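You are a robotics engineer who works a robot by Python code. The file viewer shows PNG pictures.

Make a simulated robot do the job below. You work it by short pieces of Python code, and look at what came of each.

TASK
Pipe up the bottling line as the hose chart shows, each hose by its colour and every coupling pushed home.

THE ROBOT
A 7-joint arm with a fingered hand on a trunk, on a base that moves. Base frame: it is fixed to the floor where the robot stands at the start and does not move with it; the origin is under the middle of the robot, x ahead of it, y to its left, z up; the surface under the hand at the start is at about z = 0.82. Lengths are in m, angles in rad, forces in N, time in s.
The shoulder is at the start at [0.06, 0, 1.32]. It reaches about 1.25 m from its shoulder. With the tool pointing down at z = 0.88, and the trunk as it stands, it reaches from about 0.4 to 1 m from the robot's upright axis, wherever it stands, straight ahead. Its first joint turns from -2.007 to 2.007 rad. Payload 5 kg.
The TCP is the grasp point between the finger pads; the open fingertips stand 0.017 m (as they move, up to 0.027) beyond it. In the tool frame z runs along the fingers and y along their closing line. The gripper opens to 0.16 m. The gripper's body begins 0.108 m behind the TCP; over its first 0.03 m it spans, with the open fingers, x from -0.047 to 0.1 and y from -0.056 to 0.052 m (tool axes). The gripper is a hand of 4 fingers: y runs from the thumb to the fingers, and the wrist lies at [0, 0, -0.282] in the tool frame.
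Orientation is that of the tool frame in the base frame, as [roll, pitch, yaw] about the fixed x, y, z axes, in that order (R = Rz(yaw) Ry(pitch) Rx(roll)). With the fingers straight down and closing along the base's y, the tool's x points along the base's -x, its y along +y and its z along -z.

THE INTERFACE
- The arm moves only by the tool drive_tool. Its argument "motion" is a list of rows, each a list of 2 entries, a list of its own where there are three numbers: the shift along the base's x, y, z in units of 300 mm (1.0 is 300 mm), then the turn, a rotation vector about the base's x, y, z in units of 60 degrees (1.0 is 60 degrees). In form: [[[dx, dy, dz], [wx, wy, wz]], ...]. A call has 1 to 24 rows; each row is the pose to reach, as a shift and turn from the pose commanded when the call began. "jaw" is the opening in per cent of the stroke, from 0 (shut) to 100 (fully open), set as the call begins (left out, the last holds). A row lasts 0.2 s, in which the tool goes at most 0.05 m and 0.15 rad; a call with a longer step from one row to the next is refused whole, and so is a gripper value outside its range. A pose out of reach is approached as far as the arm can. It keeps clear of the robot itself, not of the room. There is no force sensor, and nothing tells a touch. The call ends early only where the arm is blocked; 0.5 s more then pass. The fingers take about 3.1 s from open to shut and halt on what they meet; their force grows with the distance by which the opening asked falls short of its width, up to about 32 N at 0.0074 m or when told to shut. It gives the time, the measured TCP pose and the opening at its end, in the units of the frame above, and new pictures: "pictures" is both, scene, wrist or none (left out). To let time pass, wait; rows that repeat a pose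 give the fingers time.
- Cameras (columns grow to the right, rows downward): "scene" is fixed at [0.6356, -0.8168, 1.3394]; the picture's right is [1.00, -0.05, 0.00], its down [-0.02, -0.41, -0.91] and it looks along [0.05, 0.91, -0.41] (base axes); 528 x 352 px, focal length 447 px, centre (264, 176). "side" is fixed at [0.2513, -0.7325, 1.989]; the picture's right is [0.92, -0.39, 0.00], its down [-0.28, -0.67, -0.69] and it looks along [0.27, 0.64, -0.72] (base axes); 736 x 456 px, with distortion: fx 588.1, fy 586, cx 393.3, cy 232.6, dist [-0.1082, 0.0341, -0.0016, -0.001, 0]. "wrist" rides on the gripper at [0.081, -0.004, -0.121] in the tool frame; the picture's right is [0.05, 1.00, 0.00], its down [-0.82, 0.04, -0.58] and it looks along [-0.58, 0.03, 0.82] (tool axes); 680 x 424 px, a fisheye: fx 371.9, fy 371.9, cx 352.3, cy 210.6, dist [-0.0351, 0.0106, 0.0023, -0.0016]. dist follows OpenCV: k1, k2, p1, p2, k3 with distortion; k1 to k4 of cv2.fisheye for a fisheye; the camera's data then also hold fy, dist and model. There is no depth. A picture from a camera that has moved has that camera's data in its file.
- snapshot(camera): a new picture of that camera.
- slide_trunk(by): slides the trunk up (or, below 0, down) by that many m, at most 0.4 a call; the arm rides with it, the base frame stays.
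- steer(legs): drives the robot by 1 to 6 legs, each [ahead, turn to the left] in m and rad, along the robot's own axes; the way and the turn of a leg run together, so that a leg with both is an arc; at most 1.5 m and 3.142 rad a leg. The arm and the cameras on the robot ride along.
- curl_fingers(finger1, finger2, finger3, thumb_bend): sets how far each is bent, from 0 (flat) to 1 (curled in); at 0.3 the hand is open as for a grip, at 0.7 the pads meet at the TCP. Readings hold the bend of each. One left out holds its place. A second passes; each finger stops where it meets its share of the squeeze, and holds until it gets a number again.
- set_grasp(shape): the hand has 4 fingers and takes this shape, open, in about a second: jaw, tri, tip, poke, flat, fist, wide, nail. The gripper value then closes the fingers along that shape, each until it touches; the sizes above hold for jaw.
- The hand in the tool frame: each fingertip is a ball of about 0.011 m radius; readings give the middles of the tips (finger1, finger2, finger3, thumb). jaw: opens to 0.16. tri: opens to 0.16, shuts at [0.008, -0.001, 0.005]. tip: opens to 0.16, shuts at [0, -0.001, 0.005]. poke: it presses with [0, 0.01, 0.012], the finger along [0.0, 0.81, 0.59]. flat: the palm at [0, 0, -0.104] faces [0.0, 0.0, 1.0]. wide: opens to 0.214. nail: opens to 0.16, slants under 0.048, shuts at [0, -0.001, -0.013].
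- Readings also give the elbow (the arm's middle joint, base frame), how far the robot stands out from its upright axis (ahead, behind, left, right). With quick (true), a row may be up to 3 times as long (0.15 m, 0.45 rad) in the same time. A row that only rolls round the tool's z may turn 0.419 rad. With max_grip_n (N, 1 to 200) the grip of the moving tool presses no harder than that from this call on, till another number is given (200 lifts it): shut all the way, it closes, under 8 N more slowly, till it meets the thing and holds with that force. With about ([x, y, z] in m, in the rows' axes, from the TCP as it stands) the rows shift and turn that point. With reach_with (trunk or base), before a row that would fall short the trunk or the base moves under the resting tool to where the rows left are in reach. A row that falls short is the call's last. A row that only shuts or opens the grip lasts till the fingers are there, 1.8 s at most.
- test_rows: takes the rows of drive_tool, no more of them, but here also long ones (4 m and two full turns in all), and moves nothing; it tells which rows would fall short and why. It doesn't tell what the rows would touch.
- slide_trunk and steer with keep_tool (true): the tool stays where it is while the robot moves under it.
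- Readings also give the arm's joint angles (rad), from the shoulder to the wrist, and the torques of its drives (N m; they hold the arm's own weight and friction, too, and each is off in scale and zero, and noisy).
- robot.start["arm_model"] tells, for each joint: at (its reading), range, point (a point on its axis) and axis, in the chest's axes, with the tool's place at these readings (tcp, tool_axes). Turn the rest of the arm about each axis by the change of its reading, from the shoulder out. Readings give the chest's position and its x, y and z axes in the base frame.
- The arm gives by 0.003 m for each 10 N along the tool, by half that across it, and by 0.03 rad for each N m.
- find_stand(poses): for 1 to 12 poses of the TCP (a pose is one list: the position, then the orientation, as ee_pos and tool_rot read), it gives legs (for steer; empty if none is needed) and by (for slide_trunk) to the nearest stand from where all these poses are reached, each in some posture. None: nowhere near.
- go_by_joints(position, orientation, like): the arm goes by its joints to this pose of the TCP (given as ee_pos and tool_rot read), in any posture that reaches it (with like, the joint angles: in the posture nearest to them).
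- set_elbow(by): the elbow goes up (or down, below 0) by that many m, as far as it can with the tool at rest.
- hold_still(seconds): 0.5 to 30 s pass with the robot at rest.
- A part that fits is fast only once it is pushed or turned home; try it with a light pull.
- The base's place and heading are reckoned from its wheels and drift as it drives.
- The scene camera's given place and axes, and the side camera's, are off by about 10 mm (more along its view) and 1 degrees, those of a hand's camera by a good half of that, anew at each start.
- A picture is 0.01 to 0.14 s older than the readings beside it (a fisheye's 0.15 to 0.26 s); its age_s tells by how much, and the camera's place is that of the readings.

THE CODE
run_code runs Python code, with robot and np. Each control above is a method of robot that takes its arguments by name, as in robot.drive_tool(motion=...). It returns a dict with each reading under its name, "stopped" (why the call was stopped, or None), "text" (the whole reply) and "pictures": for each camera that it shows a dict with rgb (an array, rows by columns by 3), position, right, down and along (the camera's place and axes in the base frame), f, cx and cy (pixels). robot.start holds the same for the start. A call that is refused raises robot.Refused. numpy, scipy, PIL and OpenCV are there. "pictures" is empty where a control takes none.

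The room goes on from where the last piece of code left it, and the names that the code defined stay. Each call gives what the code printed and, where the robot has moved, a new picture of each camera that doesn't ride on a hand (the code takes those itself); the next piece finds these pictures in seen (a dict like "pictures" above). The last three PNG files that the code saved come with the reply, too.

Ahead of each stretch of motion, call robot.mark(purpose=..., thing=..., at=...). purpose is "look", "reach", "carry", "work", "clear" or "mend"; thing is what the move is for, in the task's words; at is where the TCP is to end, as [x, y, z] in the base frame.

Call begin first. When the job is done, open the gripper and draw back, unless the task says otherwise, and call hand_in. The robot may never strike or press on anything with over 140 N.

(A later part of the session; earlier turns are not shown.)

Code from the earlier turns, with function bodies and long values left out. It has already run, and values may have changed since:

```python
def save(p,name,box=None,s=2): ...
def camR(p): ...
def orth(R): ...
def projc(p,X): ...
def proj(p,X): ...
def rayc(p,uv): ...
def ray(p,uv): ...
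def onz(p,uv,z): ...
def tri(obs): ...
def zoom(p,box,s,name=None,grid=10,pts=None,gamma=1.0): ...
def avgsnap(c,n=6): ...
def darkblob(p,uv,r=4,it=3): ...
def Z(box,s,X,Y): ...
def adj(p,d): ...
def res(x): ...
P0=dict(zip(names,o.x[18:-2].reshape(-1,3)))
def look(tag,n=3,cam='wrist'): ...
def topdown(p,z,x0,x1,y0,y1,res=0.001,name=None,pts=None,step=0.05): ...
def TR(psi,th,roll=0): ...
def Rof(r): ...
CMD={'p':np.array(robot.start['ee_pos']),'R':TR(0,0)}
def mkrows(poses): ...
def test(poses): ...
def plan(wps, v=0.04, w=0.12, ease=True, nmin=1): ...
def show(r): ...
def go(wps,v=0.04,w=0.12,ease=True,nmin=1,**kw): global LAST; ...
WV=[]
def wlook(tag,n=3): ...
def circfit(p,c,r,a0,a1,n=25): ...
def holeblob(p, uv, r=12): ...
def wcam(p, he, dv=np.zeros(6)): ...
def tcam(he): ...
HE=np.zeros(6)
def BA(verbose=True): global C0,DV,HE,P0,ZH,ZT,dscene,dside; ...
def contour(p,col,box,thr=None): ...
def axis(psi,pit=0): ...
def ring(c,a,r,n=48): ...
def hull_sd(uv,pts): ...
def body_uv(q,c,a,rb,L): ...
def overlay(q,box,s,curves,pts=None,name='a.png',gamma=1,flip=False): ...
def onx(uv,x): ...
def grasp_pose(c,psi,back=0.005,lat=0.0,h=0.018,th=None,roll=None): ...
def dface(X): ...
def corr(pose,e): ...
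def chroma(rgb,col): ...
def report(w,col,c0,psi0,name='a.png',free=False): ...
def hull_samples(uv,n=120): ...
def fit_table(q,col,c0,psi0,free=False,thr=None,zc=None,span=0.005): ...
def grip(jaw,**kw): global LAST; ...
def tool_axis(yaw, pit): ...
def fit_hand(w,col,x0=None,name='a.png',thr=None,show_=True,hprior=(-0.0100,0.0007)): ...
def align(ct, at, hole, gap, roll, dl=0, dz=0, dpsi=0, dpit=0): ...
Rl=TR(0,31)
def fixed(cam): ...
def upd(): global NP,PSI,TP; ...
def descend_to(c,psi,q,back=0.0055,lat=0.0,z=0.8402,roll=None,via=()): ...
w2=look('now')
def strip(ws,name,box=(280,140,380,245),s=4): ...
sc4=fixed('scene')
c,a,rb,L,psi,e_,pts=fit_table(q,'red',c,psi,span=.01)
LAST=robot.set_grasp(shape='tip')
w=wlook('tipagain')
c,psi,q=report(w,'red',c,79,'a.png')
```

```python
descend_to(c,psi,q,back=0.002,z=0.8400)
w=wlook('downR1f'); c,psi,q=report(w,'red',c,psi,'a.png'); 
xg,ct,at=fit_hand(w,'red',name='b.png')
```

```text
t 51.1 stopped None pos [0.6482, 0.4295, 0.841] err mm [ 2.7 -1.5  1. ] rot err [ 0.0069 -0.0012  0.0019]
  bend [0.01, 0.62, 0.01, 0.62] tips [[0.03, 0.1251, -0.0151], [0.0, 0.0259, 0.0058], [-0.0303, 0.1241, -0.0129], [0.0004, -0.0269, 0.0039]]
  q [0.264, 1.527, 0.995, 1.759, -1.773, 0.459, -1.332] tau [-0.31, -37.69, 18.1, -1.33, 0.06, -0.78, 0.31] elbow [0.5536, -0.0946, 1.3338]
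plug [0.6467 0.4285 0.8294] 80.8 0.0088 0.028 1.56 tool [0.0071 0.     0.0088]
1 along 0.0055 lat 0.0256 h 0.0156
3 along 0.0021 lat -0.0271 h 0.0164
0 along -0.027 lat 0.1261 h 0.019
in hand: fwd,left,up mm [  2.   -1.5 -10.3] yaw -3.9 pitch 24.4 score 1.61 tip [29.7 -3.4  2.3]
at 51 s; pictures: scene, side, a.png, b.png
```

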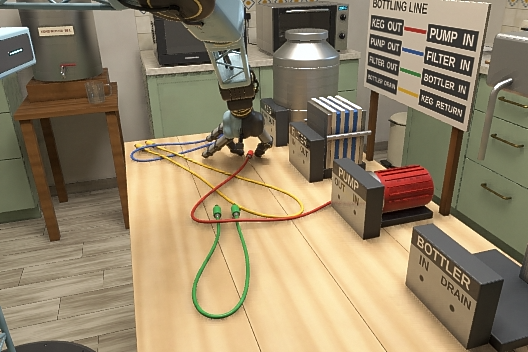

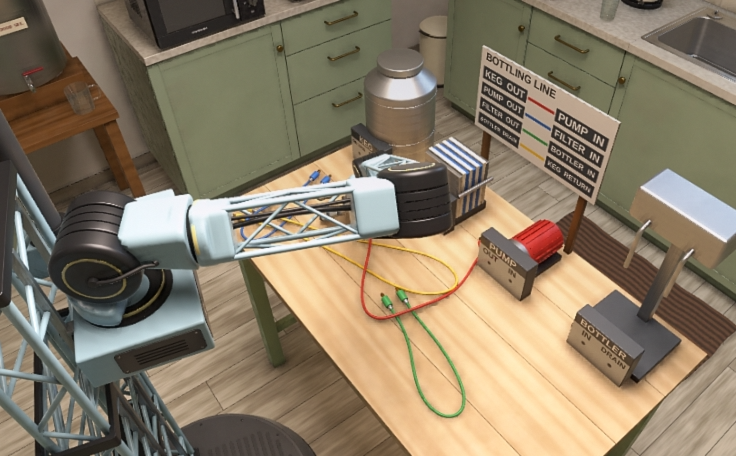

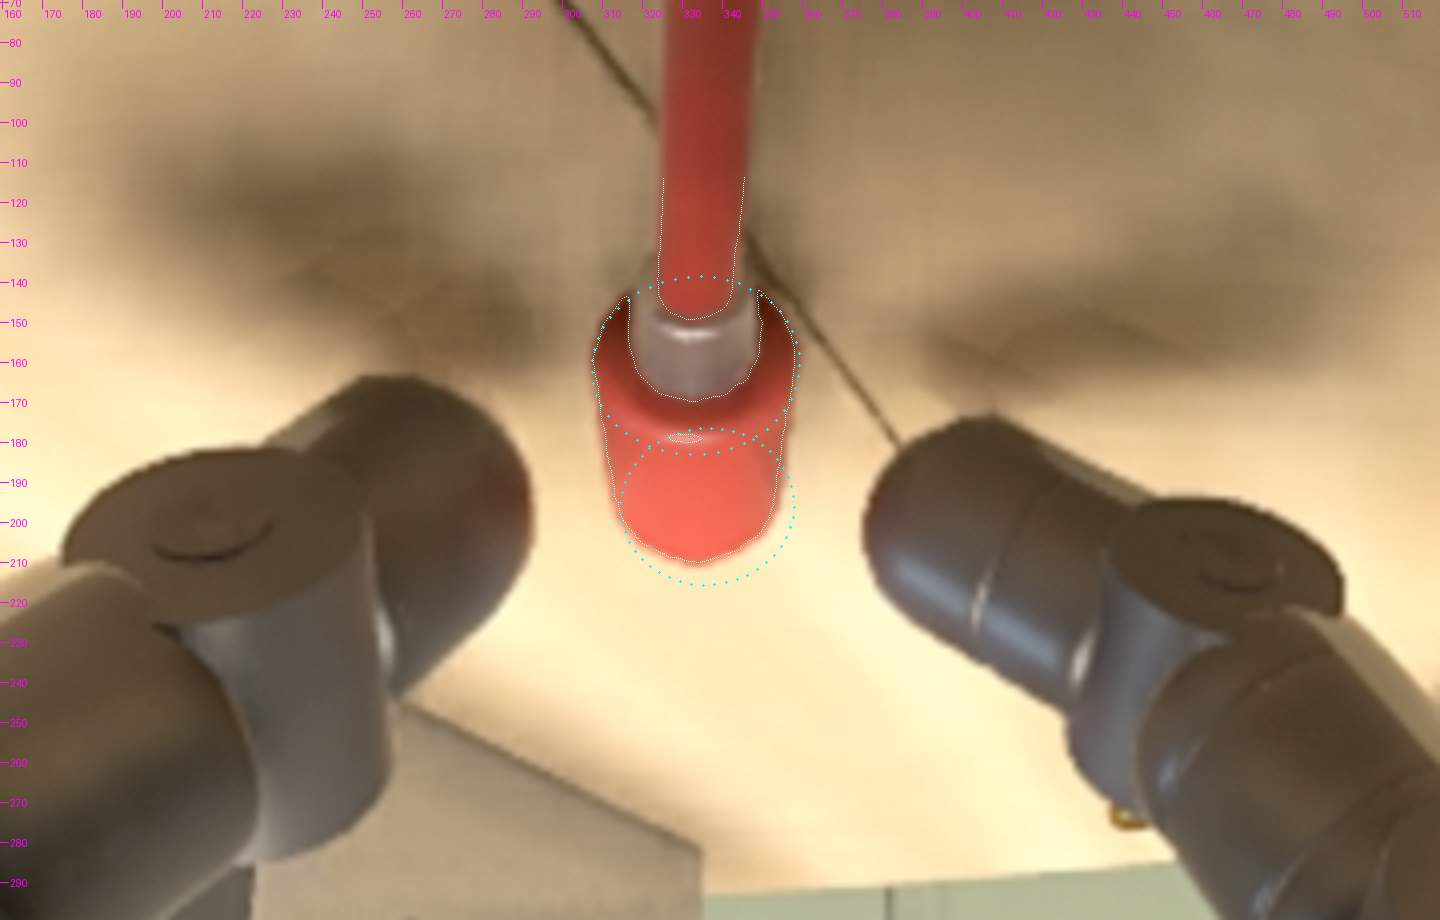

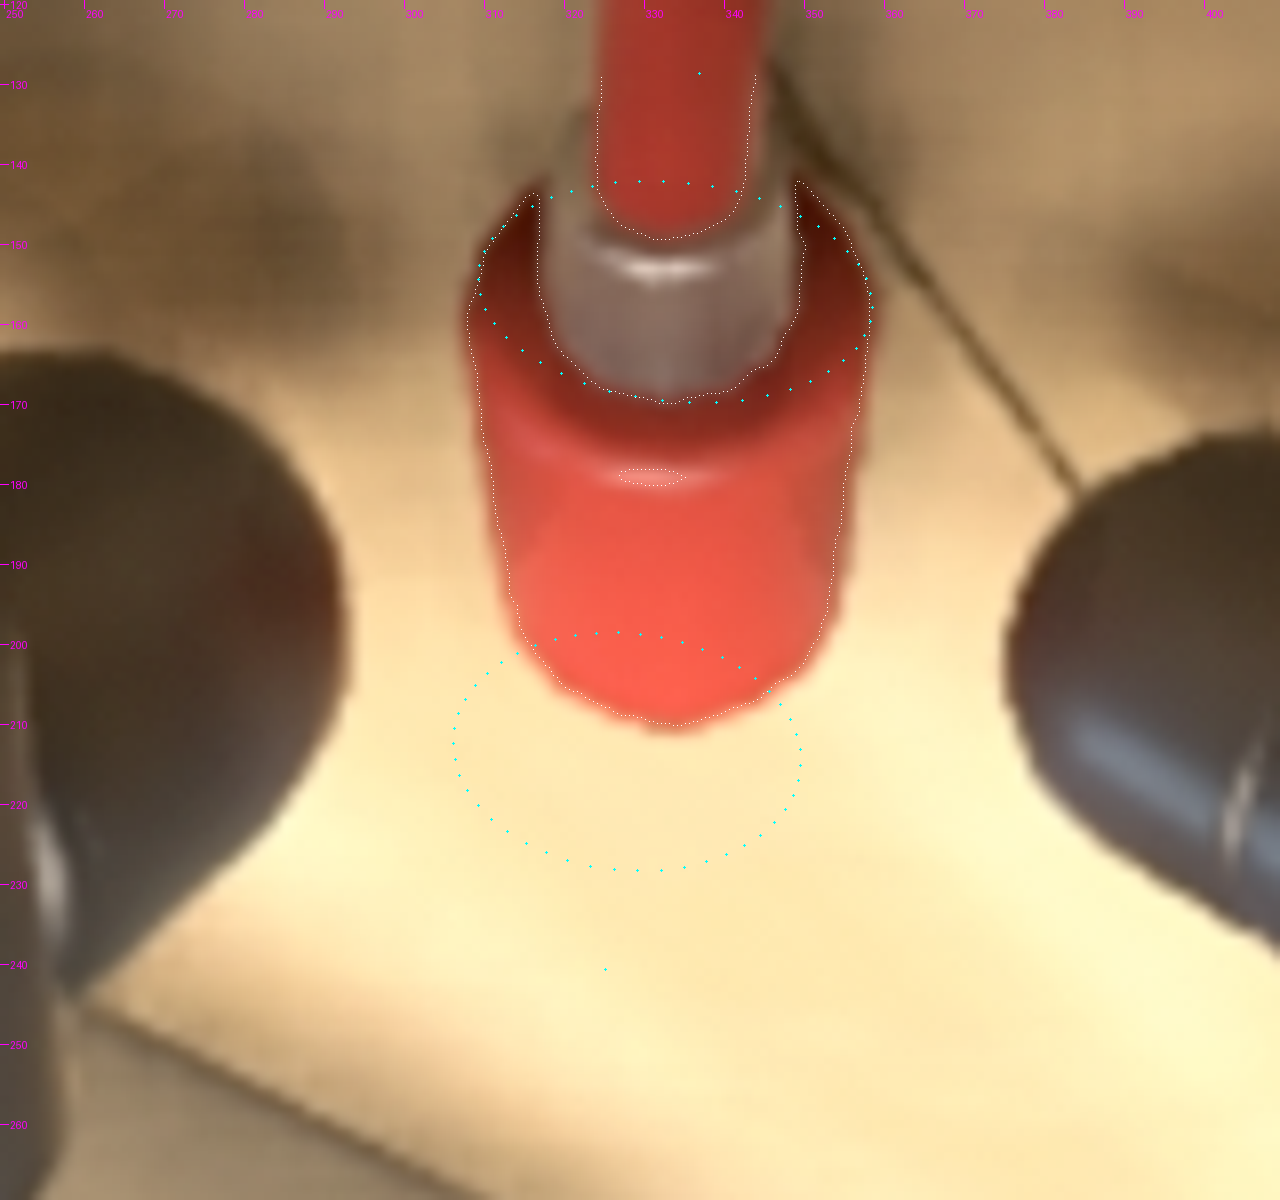

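```python
grip(0,max_grip_n=12)
w=wlook('gripR1g')
LAST=robot.curl_fingers(finger1=0.0,finger3=0.0); show(LAST)
w=wlook('gripR1h'); strip([[x for x in WV if x['tag']=='liftR1'][0],WV[-2],WV[-1]],'a.png',s=5)
```

```text
t 52.8 stopped None pos [0.6486, 0.4294, 0.8407] err mm [ 3.1 -1.6  0.7] rot err [ 0.005  -0.0052 -0.0007]
  bend [0.11, 0.69, 0.11, 0.65] tips [[0.0307, 0.1138, -0.0066], [-0.0002, 0.0136, 0.0059], [-0.0302, 0.1149, -0.007], [0.0003, -0.0211, 0.0033]]
  q [0.264, 1.527, 0.995, 1.759, -1.78, 0.459, -1.326] tau [-1.44, -37.03, 17.85, 0.03, 0.15, -0.9, 0.27] elbow [0.5536, -0.0946, 1.3338]
  width 0.0146
t 53.8 stopped None pos [0.648, 0.4295, 0.8408] err mm [ 2.5 -1.5  0.8] rot err [ 0.0046 -0.0025  0.0018]
  bend [0.04, 0.69, 0.04, 0.65] tips [[0.0296, 0.1216, -0.0122], [-0.0002, 0.0136, 0.0059], [-0.0296, 0.1198, -0.0115], [0.0003, -0.0211, 0.0033]]
  q [0.264, 1.527, 0.995, 1.761, -1.778, 0.459, -1.328] tau [-1.95, -36.86, 18.68, -1.6, -0.03, -0.61, 0.3] elbow [0.5536, -0.0946, 1.3338]
at 54 s; pictures: scene, side, a.png
```

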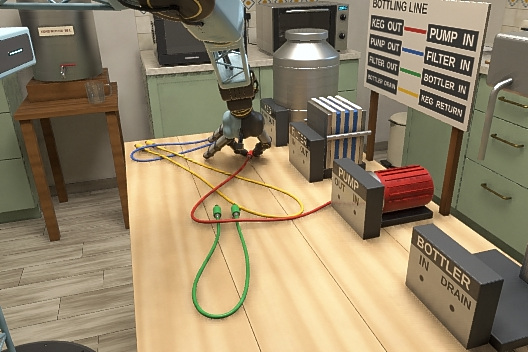

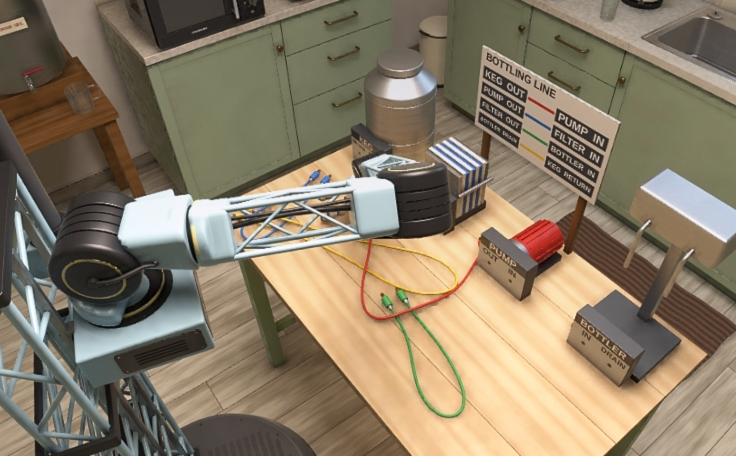

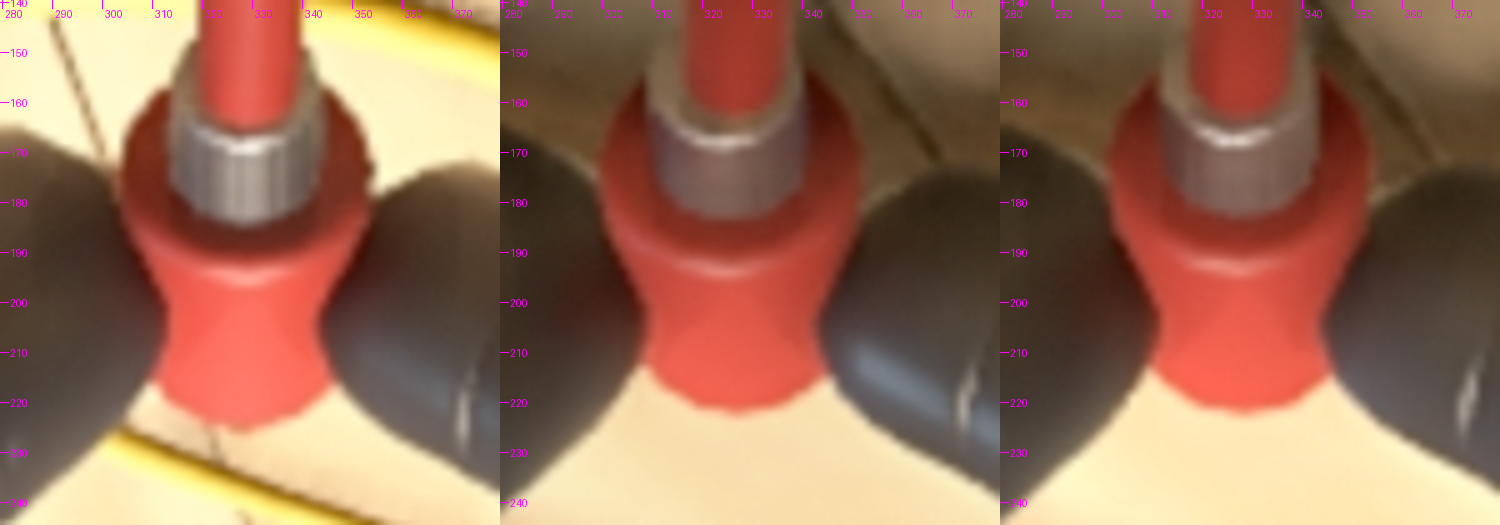

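```python
def go(wps,v=0.04,w=0.12,ease=True,nmin=1,hold=0,**kw):
    global LAST
    poses=plan(wps,v,w,ease,nmin); poses+=[poses[-1]]*hold
    k=int(np.ceil(len(poses)/24)); m=int(np.ceil(len(poses)/k))
    for i in range(0,len(poses),m):
        ch=poses[i:i+m]
        r=robot.drive_tool(motion=mkrows(ch),**(kw if i==0 else {})); LAST=r
        if r['stopped']:
            print('STOPPED',r['text']); CMD['p']=np.array(r['ee_pos']); CMD['R']=Rof(r); return r
        CMD['p'],CMD['R']=ch[-1][0].copy(),ch[-1][1].copy()
    show(r); return r
robot.mark(purpose='carry',thing='red hose coupling to KEG OUT',at=[0.70,0.54,0.873])
wp=[(CMD['p']+[-0.003,0,0.04],TR(78,31,1)),((0.57,0.42,1.04),TR(62,31,5)),((0.51,0.48,1.06),TR(36,31,12))]
print(test(wp))
go(wp,v=0.03,w=.08)
w=wlook('arcR1'); strip([WV[-2],WV[-1]],'a.png',s=5)
```

```text
every row is in reach
fingertips at the last pose, as now bent (base frame): [[0.414, 0.558, 1.079], [0.505, 0.493, 1.056], [0.461, 0.582, 1.108], [0.524, 0.465, 1.051]]
t 57.2 stopped None pos [0.5108, 0.48, 1.0584] err mm [ 0.8 -0.  -1.6] rot err [-0.0008  0.0007  0.0013]
  bend [0.02, 0.69, 0.04, 0.65] tips [[0.0298, 0.1243, -0.014], [0.0002, 0.0135, 0.0048], [-0.0291, 0.1212, -0.0108], [0.0003, -0.0211, 0.0033]]
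  q [0.227, 1.346, 1.337, 2.211, -2.101, 0.991, 0.068] tau [-0.71, -33.32, 21.42, -2.41, -0.75, -0.76, 0.44] elbow [0.5448, -0.0667, 1.4382]
at 57 s; pictures: scene, side, a.png
```

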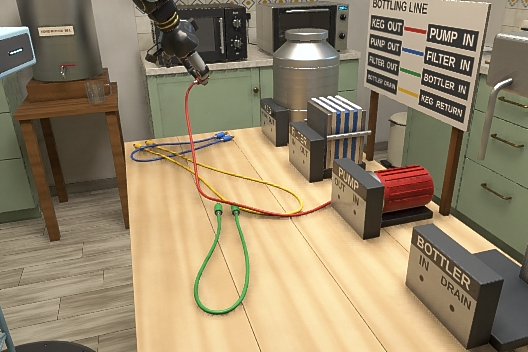

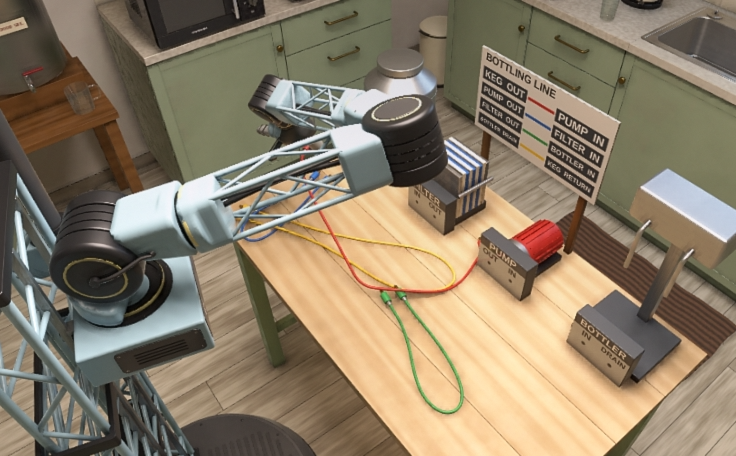

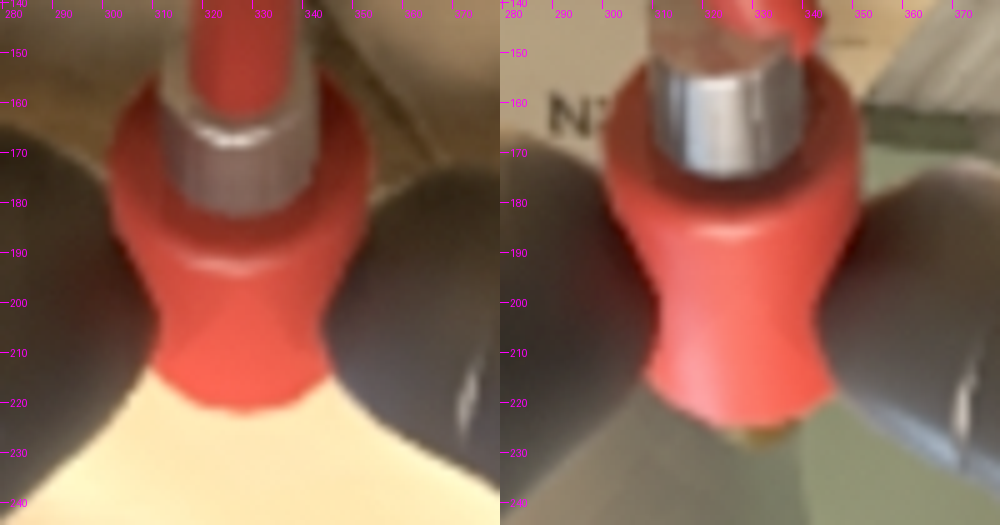

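```python
ws=[look('n',1) for i in range(3)]; strip(ws,'a.png',box=(270,110,390,245),s=4)
sc5=look('s',1,'scene'); zoom(sc5,(130,40,360,250),5,'b.png',gamma=.9)
```

```text
at 57 s; pictures: a.png, b.png
```

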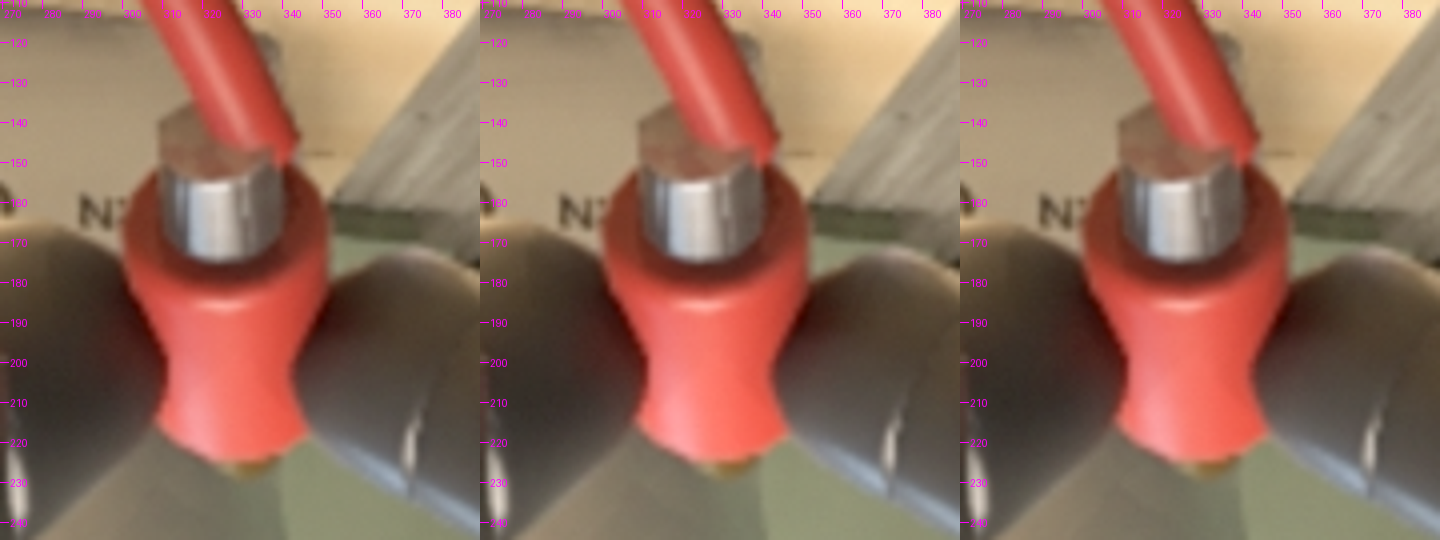

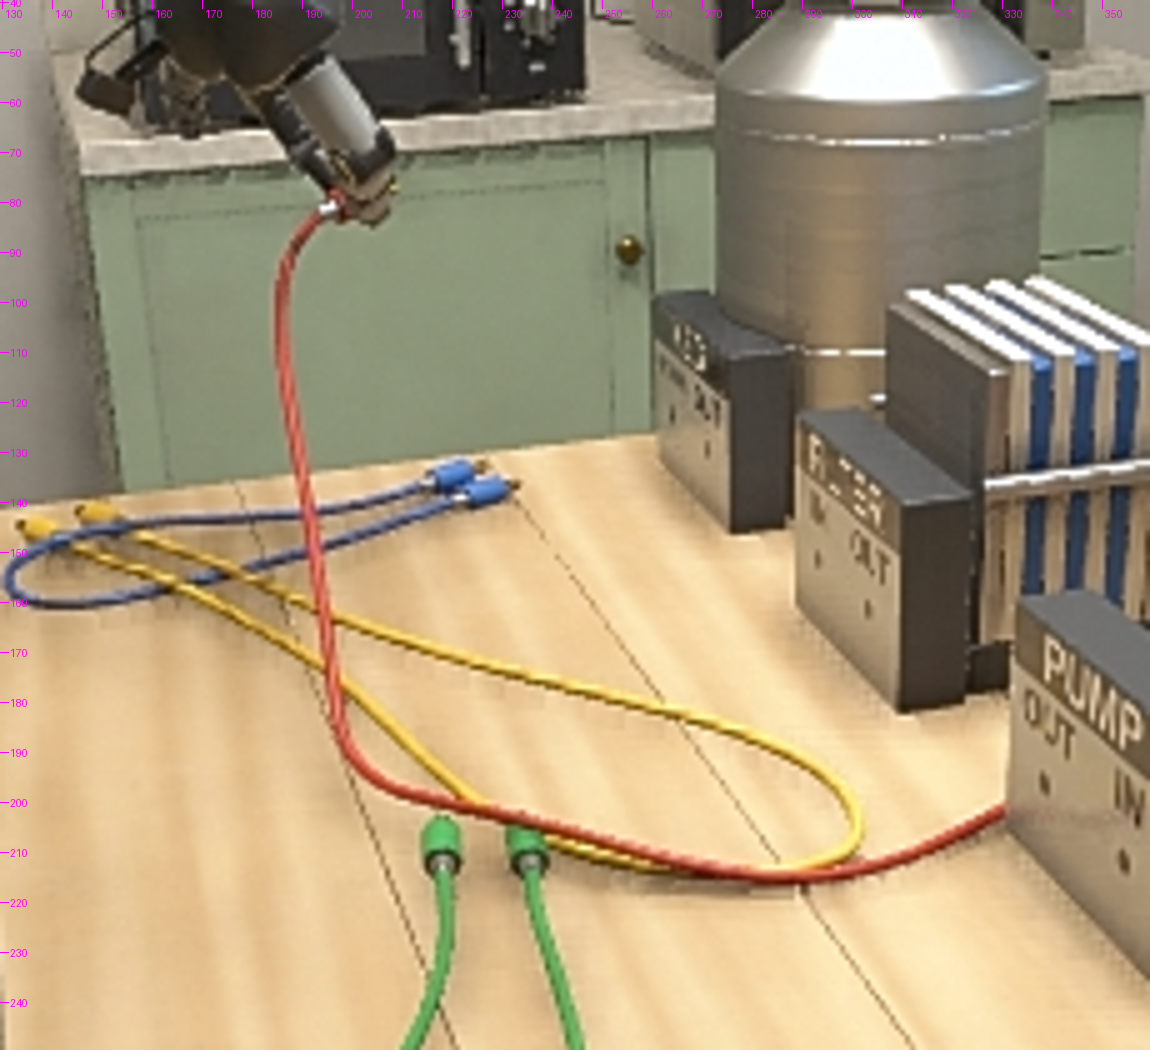

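```python
ct=Rl.T@np.array([0.003,-0.003,-0.0095]); at=tool_axis(0,3)
pre=align(ct,at,P0['keg_out'],0.04,32,dz=0.002); print(pre[0])
wp=[((0.59,0.505,0.93),TR(22,29,24)),pre]
go(wp,v=0.03,w=.08,hold=2)
w=wlook('preKegOut2'); zoom(w,(230,110,430,290),7,'a.png',gamma=.8)
zoom(look('s',3,'scene'),(190,90,290,180),11,'b.png',gamma=.7)
```

```text
[0.6493 0.5275 0.8763]
t 59.9 stopped None pos [0.6514, 0.5285, 0.8749] err mm [ 2.1  1.  -1.4] rot err [-0.003   0.0015  0.0005]
  bend [0.02, 0.73, 0.03, 0.67] tips [[0.0298, 0.1243, -0.014], [0.0002, 0.0044, 0.002], [-0.0301, 0.1209, -0.012], [0.0001, -0.0156, 0.0022]]
  q [0.239, 1.772, 1.239, 1.799, -2.416, 0.754, 0.257] tau [-0.81, -36.07, 24.32, 0.63, -0.65, -0.94, 0.31] elbow [0.5416, -0.074, 1.222]
at 60 s; pictures: scene, side, a.png, b.png
```

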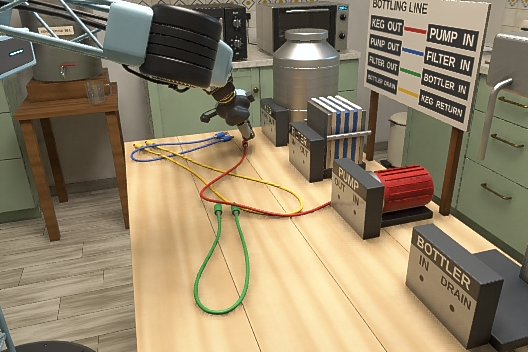

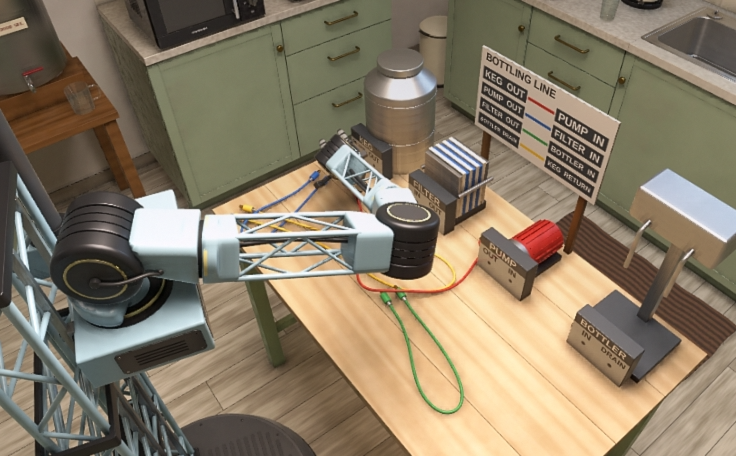

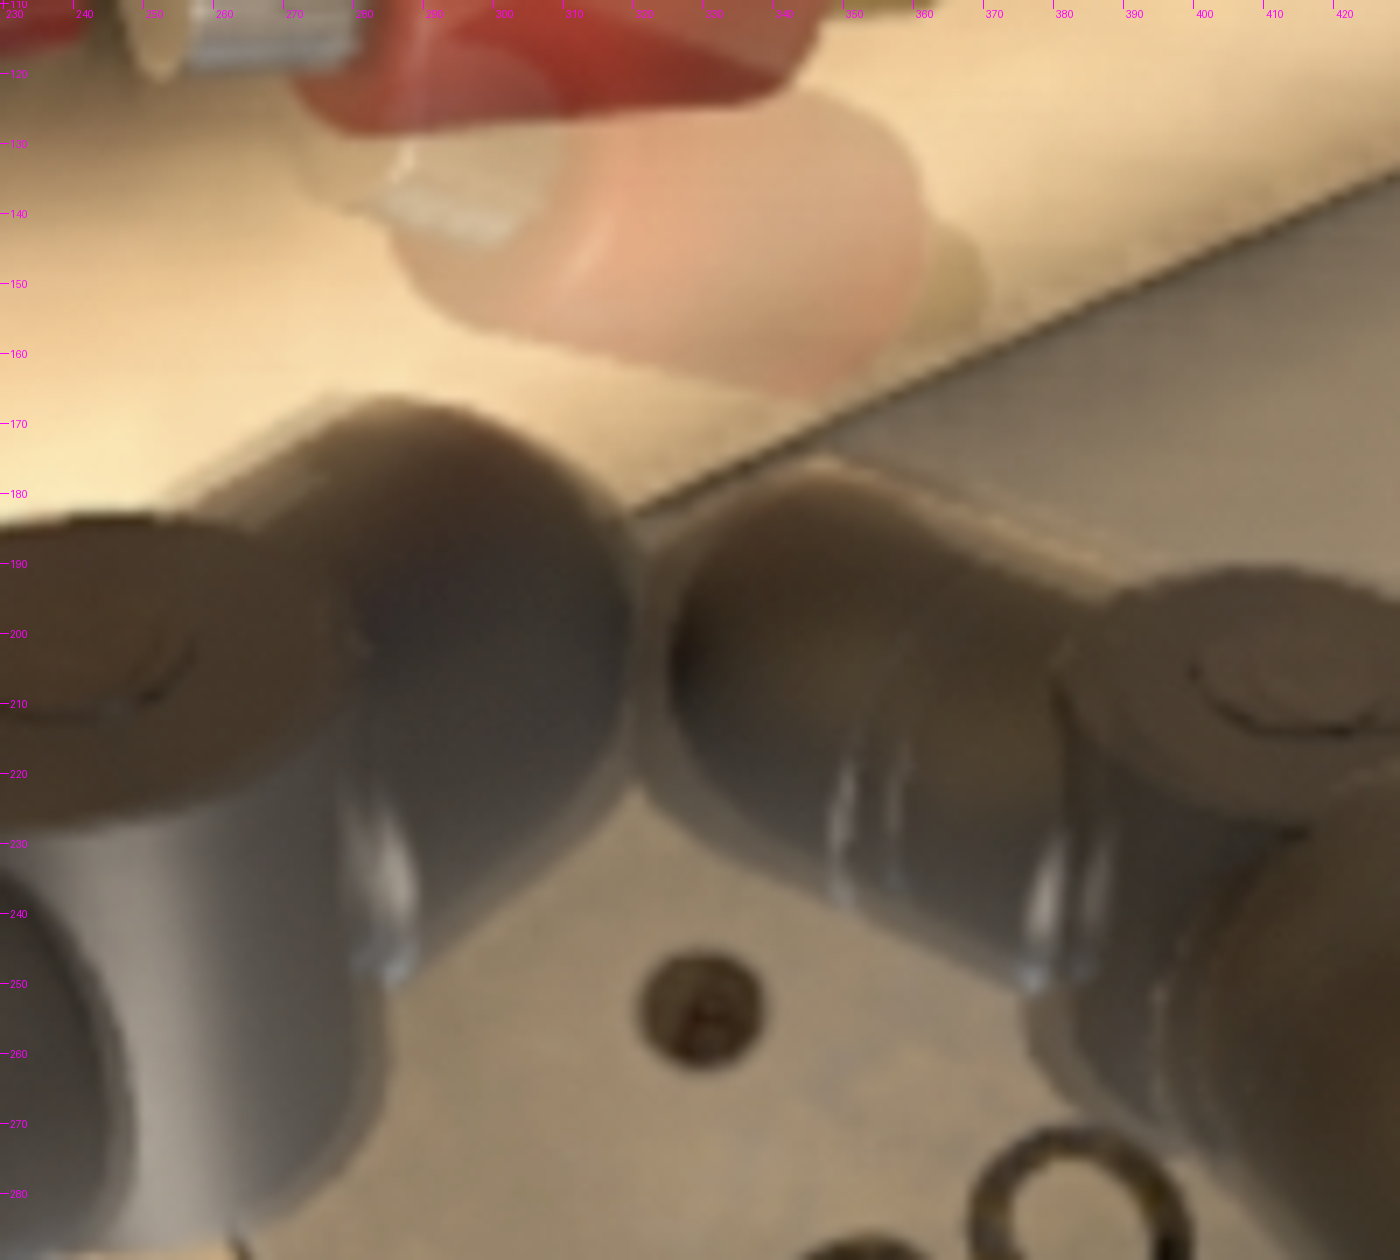

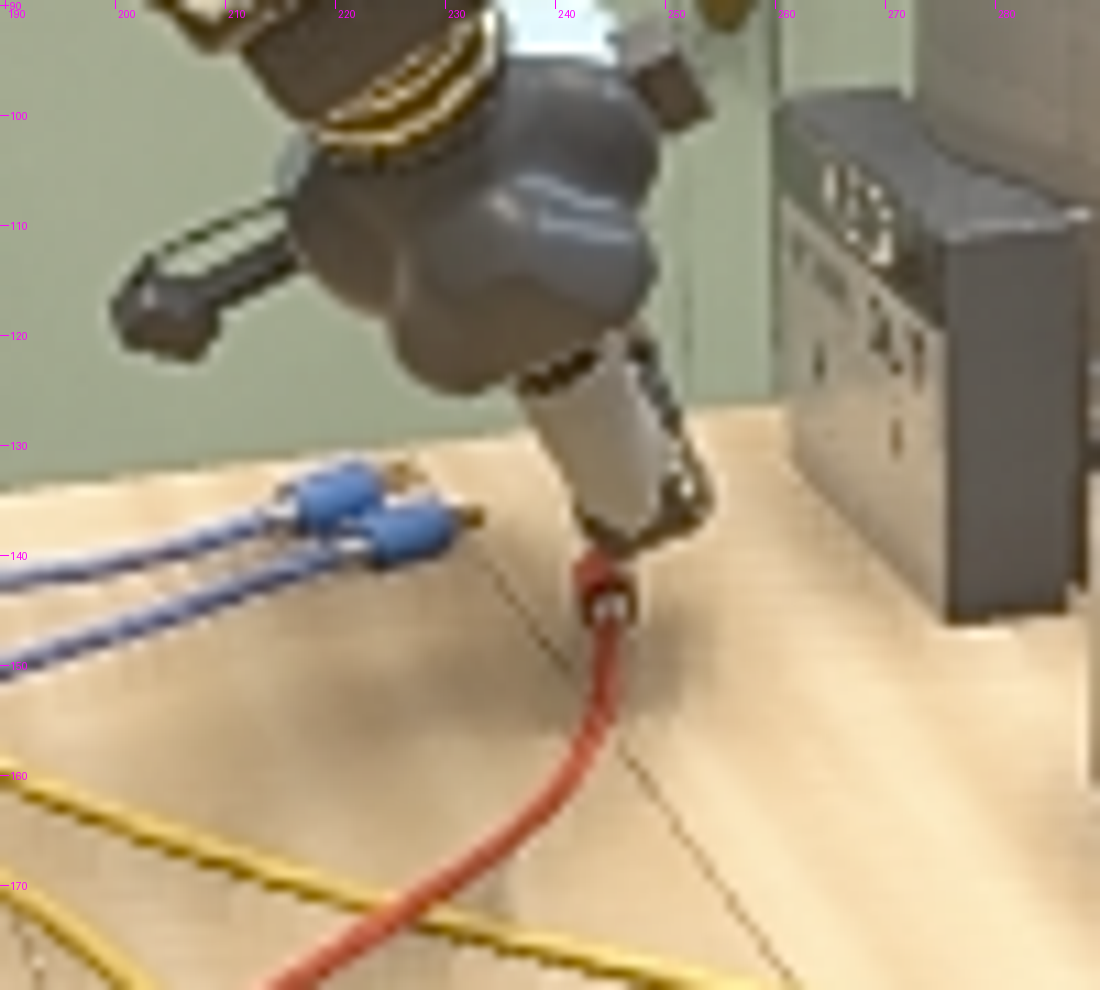

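```python
sc4=fixed('scene'); c,a,rb,L,psi,e_,pts=fit_table(sc4,'red',np.array([0.635,0.51]),92,span=.025); print(c,psi,e_)
w2=look('now'); w2['ee']=np.array(LAST['ee_pos']); q=wcam(w2,HE); save(w2,'a.png',s=1.6)
c2,a,rb,L,psi2,e_,pts=fit_table(q,'red',c,psi,span=.02); print(c2,psi2,e_)
overlay(q,(180,20,420,180),5,[body_uv(q,c2,a,rb,L)],pts,'b.png')
```

```text
[0.6389 0.4916 0.8294] 95.0598017911474 1.3199227433519458
[0.6411 0.4863 0.8294] 85.46159249712451 1.6316565977911268
at 60 s; pictures: a.png, b.png
```

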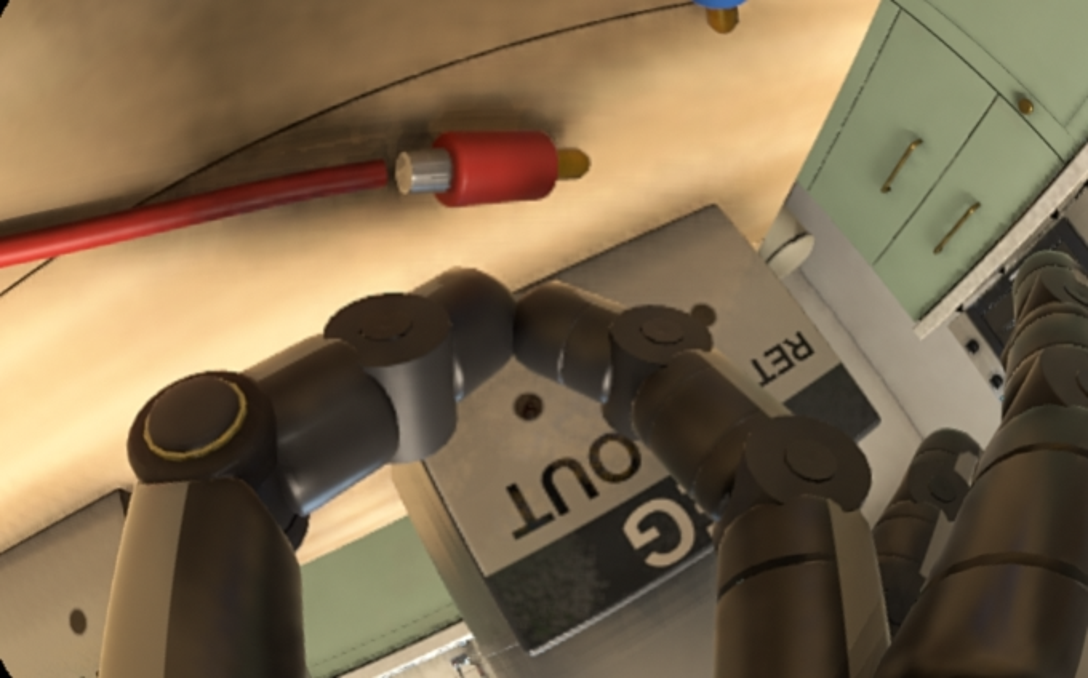

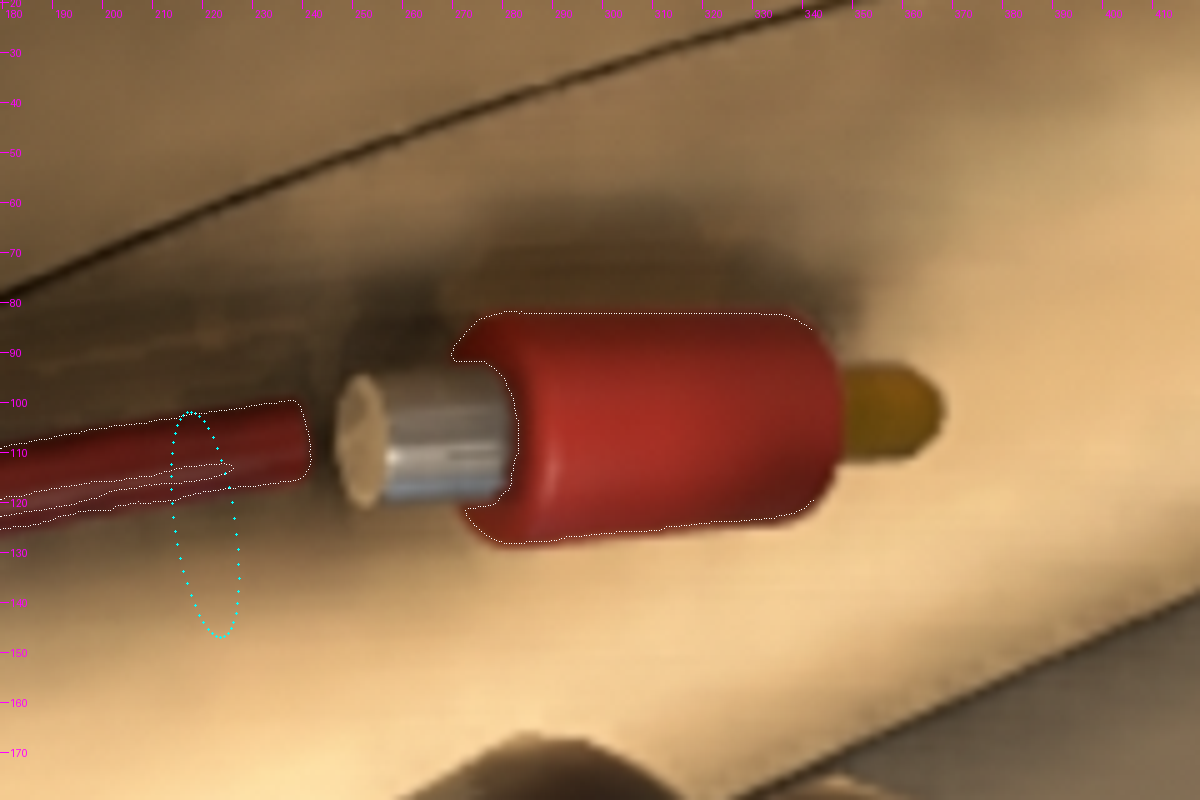

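```python
TH,ROLL=34,0.3
robot.mark(purpose='mend',thing='red hose coupling',at=[0.638,0.52,0.84])
c=np.array([0.638,0.523,0.829])
go([((0.64,0.523,0.885),TR(40,32,16)),grasp_pose(c,86,back=0.003,h=0.05)],v=0.03,w=.13,hold=2,jaw=19,max_grip_n=200)
w=wlook('aboveR1z'); c,psi,q=report(w,'red',c,86); print(q['tcp']-CMD['p'])
```

```text
t 63.1 stopped None pos [0.6383, 0.5169, 0.8676] err mm [ 0.7 -0.2 -2.8] rot err [-0.0006 -0.0031  0.0041]
  bend [0.01, 0.63, 0.02, 0.62] tips [[0.0303, 0.1249, -0.0148], [-0.0003, 0.0262, 0.006], [-0.0303, 0.1234, -0.013], [0.0002, -0.0279, 0.0041]]
  q [0.037, 1.377, 0.848, 1.663, -1.353, 0.251, -1.625] tau [-1.14, -43.4, 18.84, -2.73, -0.04, -1.31, 0.22] elbow [0.5546, 0.0166, 1.4038]
plug [0.6341 0.5309 0.8294] 91.8 0.0088 0.028 0.65 tool [0.0107 0.0047 0.0396]
1 along -0.0075 lat 0.0224 h 0.043
3 along -0.0143 lat -0.0313 h 0.0443
0 along -0.0345 lat 0.1243 h 0.0431
[ 0.0003  0.0002 -0.0022]
at 63 s; pictures: scene, side, a.png
```

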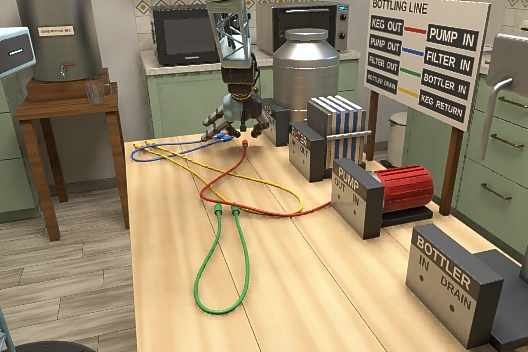

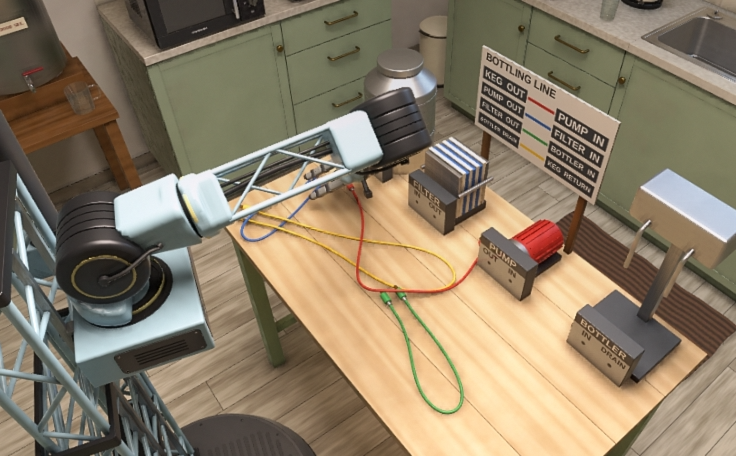

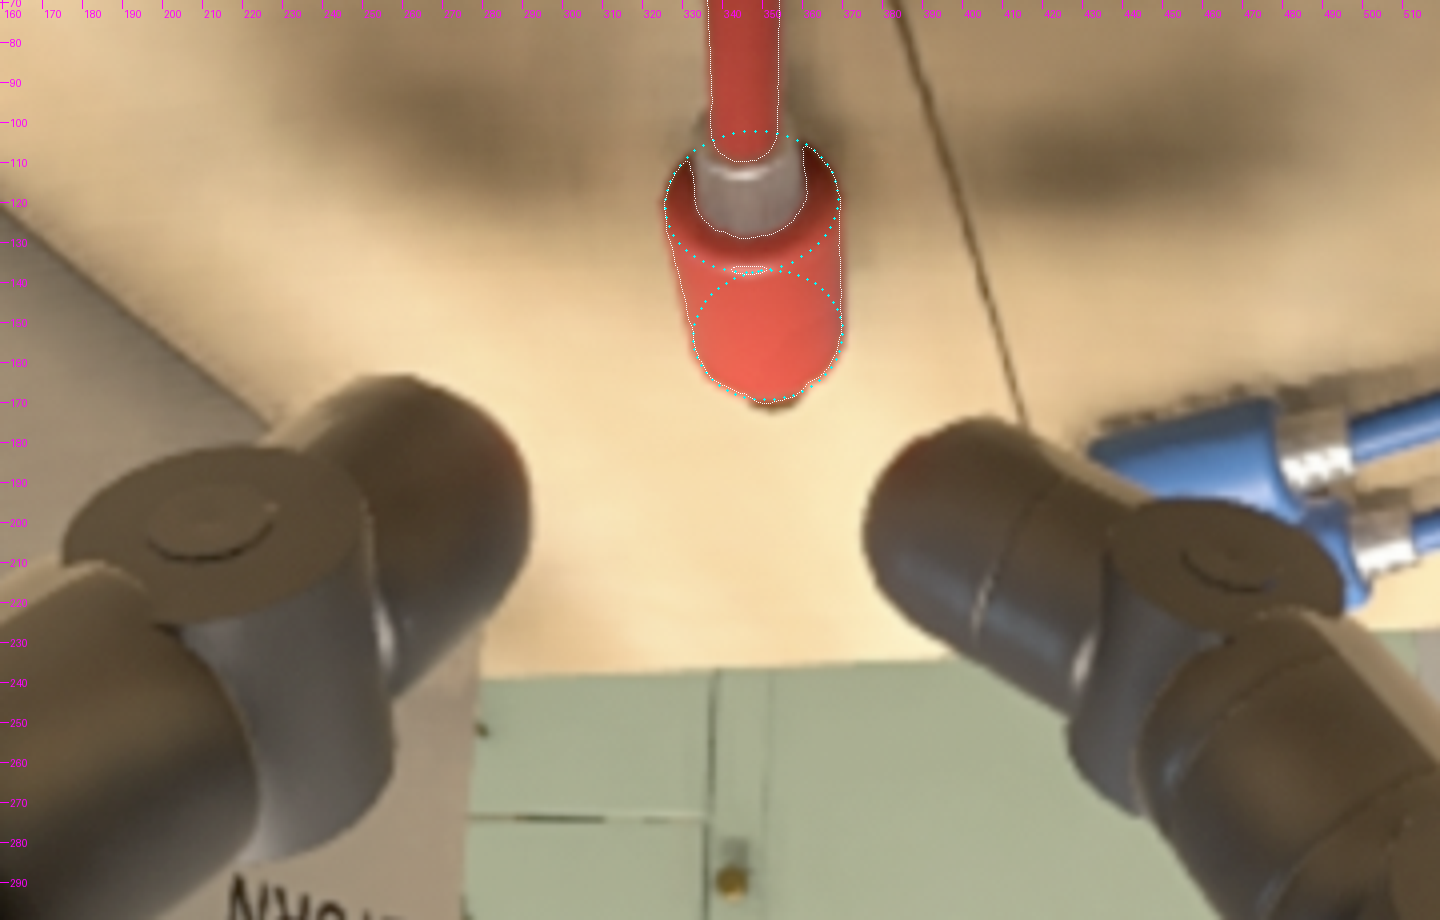

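```python
def descend_to(c,psi,q,back=0.003,lat=0.0,z=0.8395,roll=None,via=(),hold=0):
    e=q['tcp']-CMD['p']; e[2]=0; wps=[]
    for la,zz in list(via)+[(lat,z)]:
        p,R=grasp_pose(c,psi,back=back,lat=la+0.002,roll=roll); p=p-e; p[2]=zz; wps.append((p,R))
    return go(wps,v=0.012,hold=hold)
descend_to(c,psi,q,back=0.0025,z=0.8398,via=[(0,0.858)])
grip(0)
w=wlook('gripR1k')
robot.mark(purpose='carry',thing='red hose coupling to KEG OUT',at=[0.70,0.54,0.875])
go([(CMD['p']+[0,0.004,0.034],CMD['R'])],v=0.014)
LAST=robot.curl_fingers(finger1=0.0,finger3=1.0); show(LAST)
w=wlook('liftR1k'); strip([[x for x in WV if x['tag']=='liftR1'][0],WV[-2],WV[-1]],'a.png',s=5)
```

```text
t 64.3 stopped None pos [0.6324, 0.5243, 0.84] err mm [ 0.4 -0.9  0.2] rot err [-0.0003 -0.0039 -0.0018]
  bend [0.01, 0.63, 0.02, 0.62] tips [[0.0303, 0.1249, -0.0148], [-0.0003, 0.0262, 0.006], [-0.0303, 0.1234, -0.013], [0.0007, -0.0273, 0.0047]]
  q [0.065, 1.496, 0.93, 1.595, -1.292, 0.347, -1.862] tau [-0.71, -41.62, 17.46, -3.01, 0.17, -0.61, 0.42] elbow [0.559, 0.0016, 1.3442]
t 65.8 stopped None pos [0.633, 0.5246, 0.8383] err mm [ 1.  -0.6 -1.5] rot err [-0.0022 -0.0058 -0.004 ]
  bend [0.06, 0.68, 0.06, 0.66] tips [[0.03, 0.119, -0.0096], [0.0001, 0.0153, 0.0056], [-0.0307, 0.1188, -0.0093], [0.0002, -0.0177, 0.0032]]
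  q [0.063, 1.494, 0.927, 1.595, -1.293, 0.344, -1.857] tau [-1.18, -40.87, 18.23, -2.56, 0.28, -0.61, 0.41] elbow [0.563, 0.0033, 1.3481]
  width 0.0139
t 67.1 stopped None pos [0.6336, 0.529, 0.8719] err mm [ 1.6 -0.2 -1.9] rot err [-0.0033 -0.0024 -0.0017]
  bend [0.26, 0.68, 0.16, 0.66] tips [[0.0301, 0.0948, 0.004], [-0.0005, 0.015, 0.0059], [-0.0298, 0.1072, -0.0015], [-0.0004, -0.0192, 0.0029]]
  q [0.08, 1.456, 0.97, 1.627, -1.283, 0.387, -1.841] tau [-0.06, -41.61, 21.05, -3.18, 0.22, -1.24, 0.28] elbow [0.5593, -0.005, 1.3661]
t 68.4 stopped None pos [0.634, 0.5288, 0.8716] err mm [ 2.  -0.4 -2.2] rot err [-0.0024 -0.0007 -0.0036]
  bend [0.0, 0.68, 0.46, 0.66] tips [[0.0297, 0.1262, -0.0165], [-0.0005, 0.015, 0.0059], [-0.0302, 0.0546, 0.0151], [-0.0004, -0.0192, 0.0029]]
  q [0.082, 1.456, 0.97, 1.625, -1.281, 0.387, -1.843] tau [-0.56, -42.81, 21.99, -3.06, -0.04, -1.3, 0.24] elbow [0.5593, -0.005, 1.3661]
at 68 s; pictures: scene, side, a.png
```

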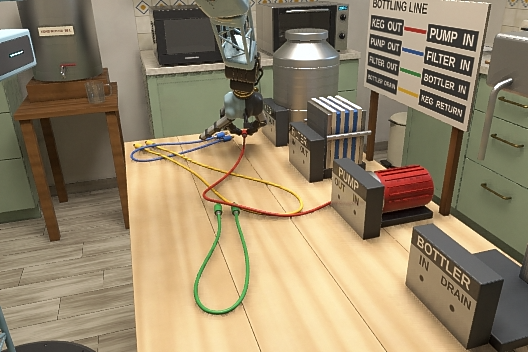

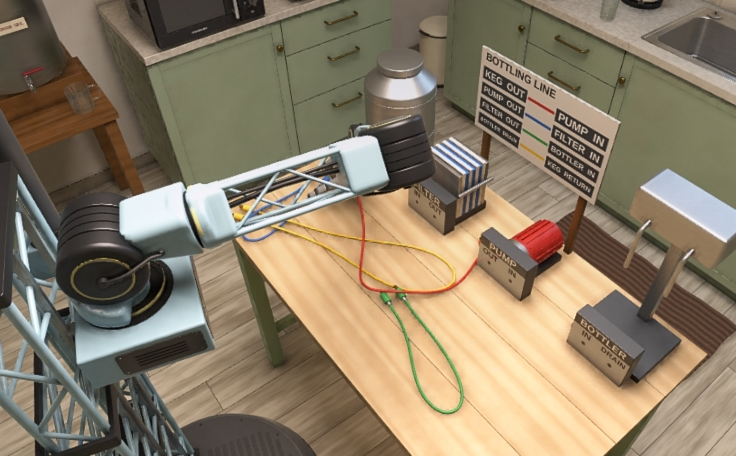

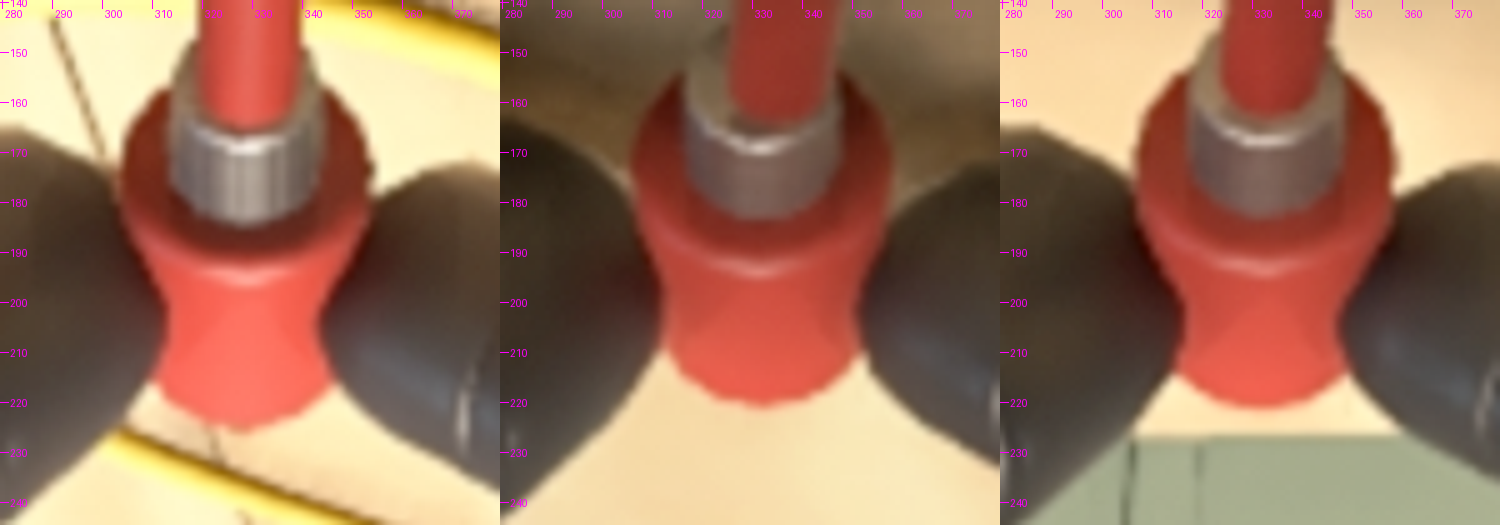

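```python
z=0.877
wp=[((0.605,0.625,z),TR(96,34,1)),((0.555,0.60,z),TR(72,34,1)),((0.555,0.545,z),TR(42,34,1))]
print(test(wp))
go(wp,v=0.018,w=.07)
w=wlook('arcR1k'); strip([WV[-2],WV[-1]],'a.png',s=5); save(w,'b.png',s=1.6)
```

```text
every row is in reach
fingertips at the last pose, as now bent (base frame): [[0.446, 0.616, 0.874], [0.548, 0.558, 0.871], [0.544, 0.608, 0.881], [0.57, 0.532, 0.873]]
t 73.1 stopped None pos [0.5559, 0.5433, 0.8757] err mm [ 0.9 -1.7 -1.3] rot err [0.0027 0.0001 0.0067]
  bend [0.0, 0.68, 0.53, 0.66] tips [[0.0307, 0.1255, -0.0154], [-0.0005, 0.015, 0.0059], [-0.0297, 0.0402, 0.0141], [-0.0004, -0.0192, 0.0029]]
  q [-0.031, 1.501, 1.037, 1.929, -2.405, 0.944, 0.066] tau [-0.95, -38.4, 21.48, -1.07, -0.49, -0.15, 0.27] elbow [0.5585, 0.0536, 1.3434]
at 73 s; pictures: scene, side, a.png, b.png
```

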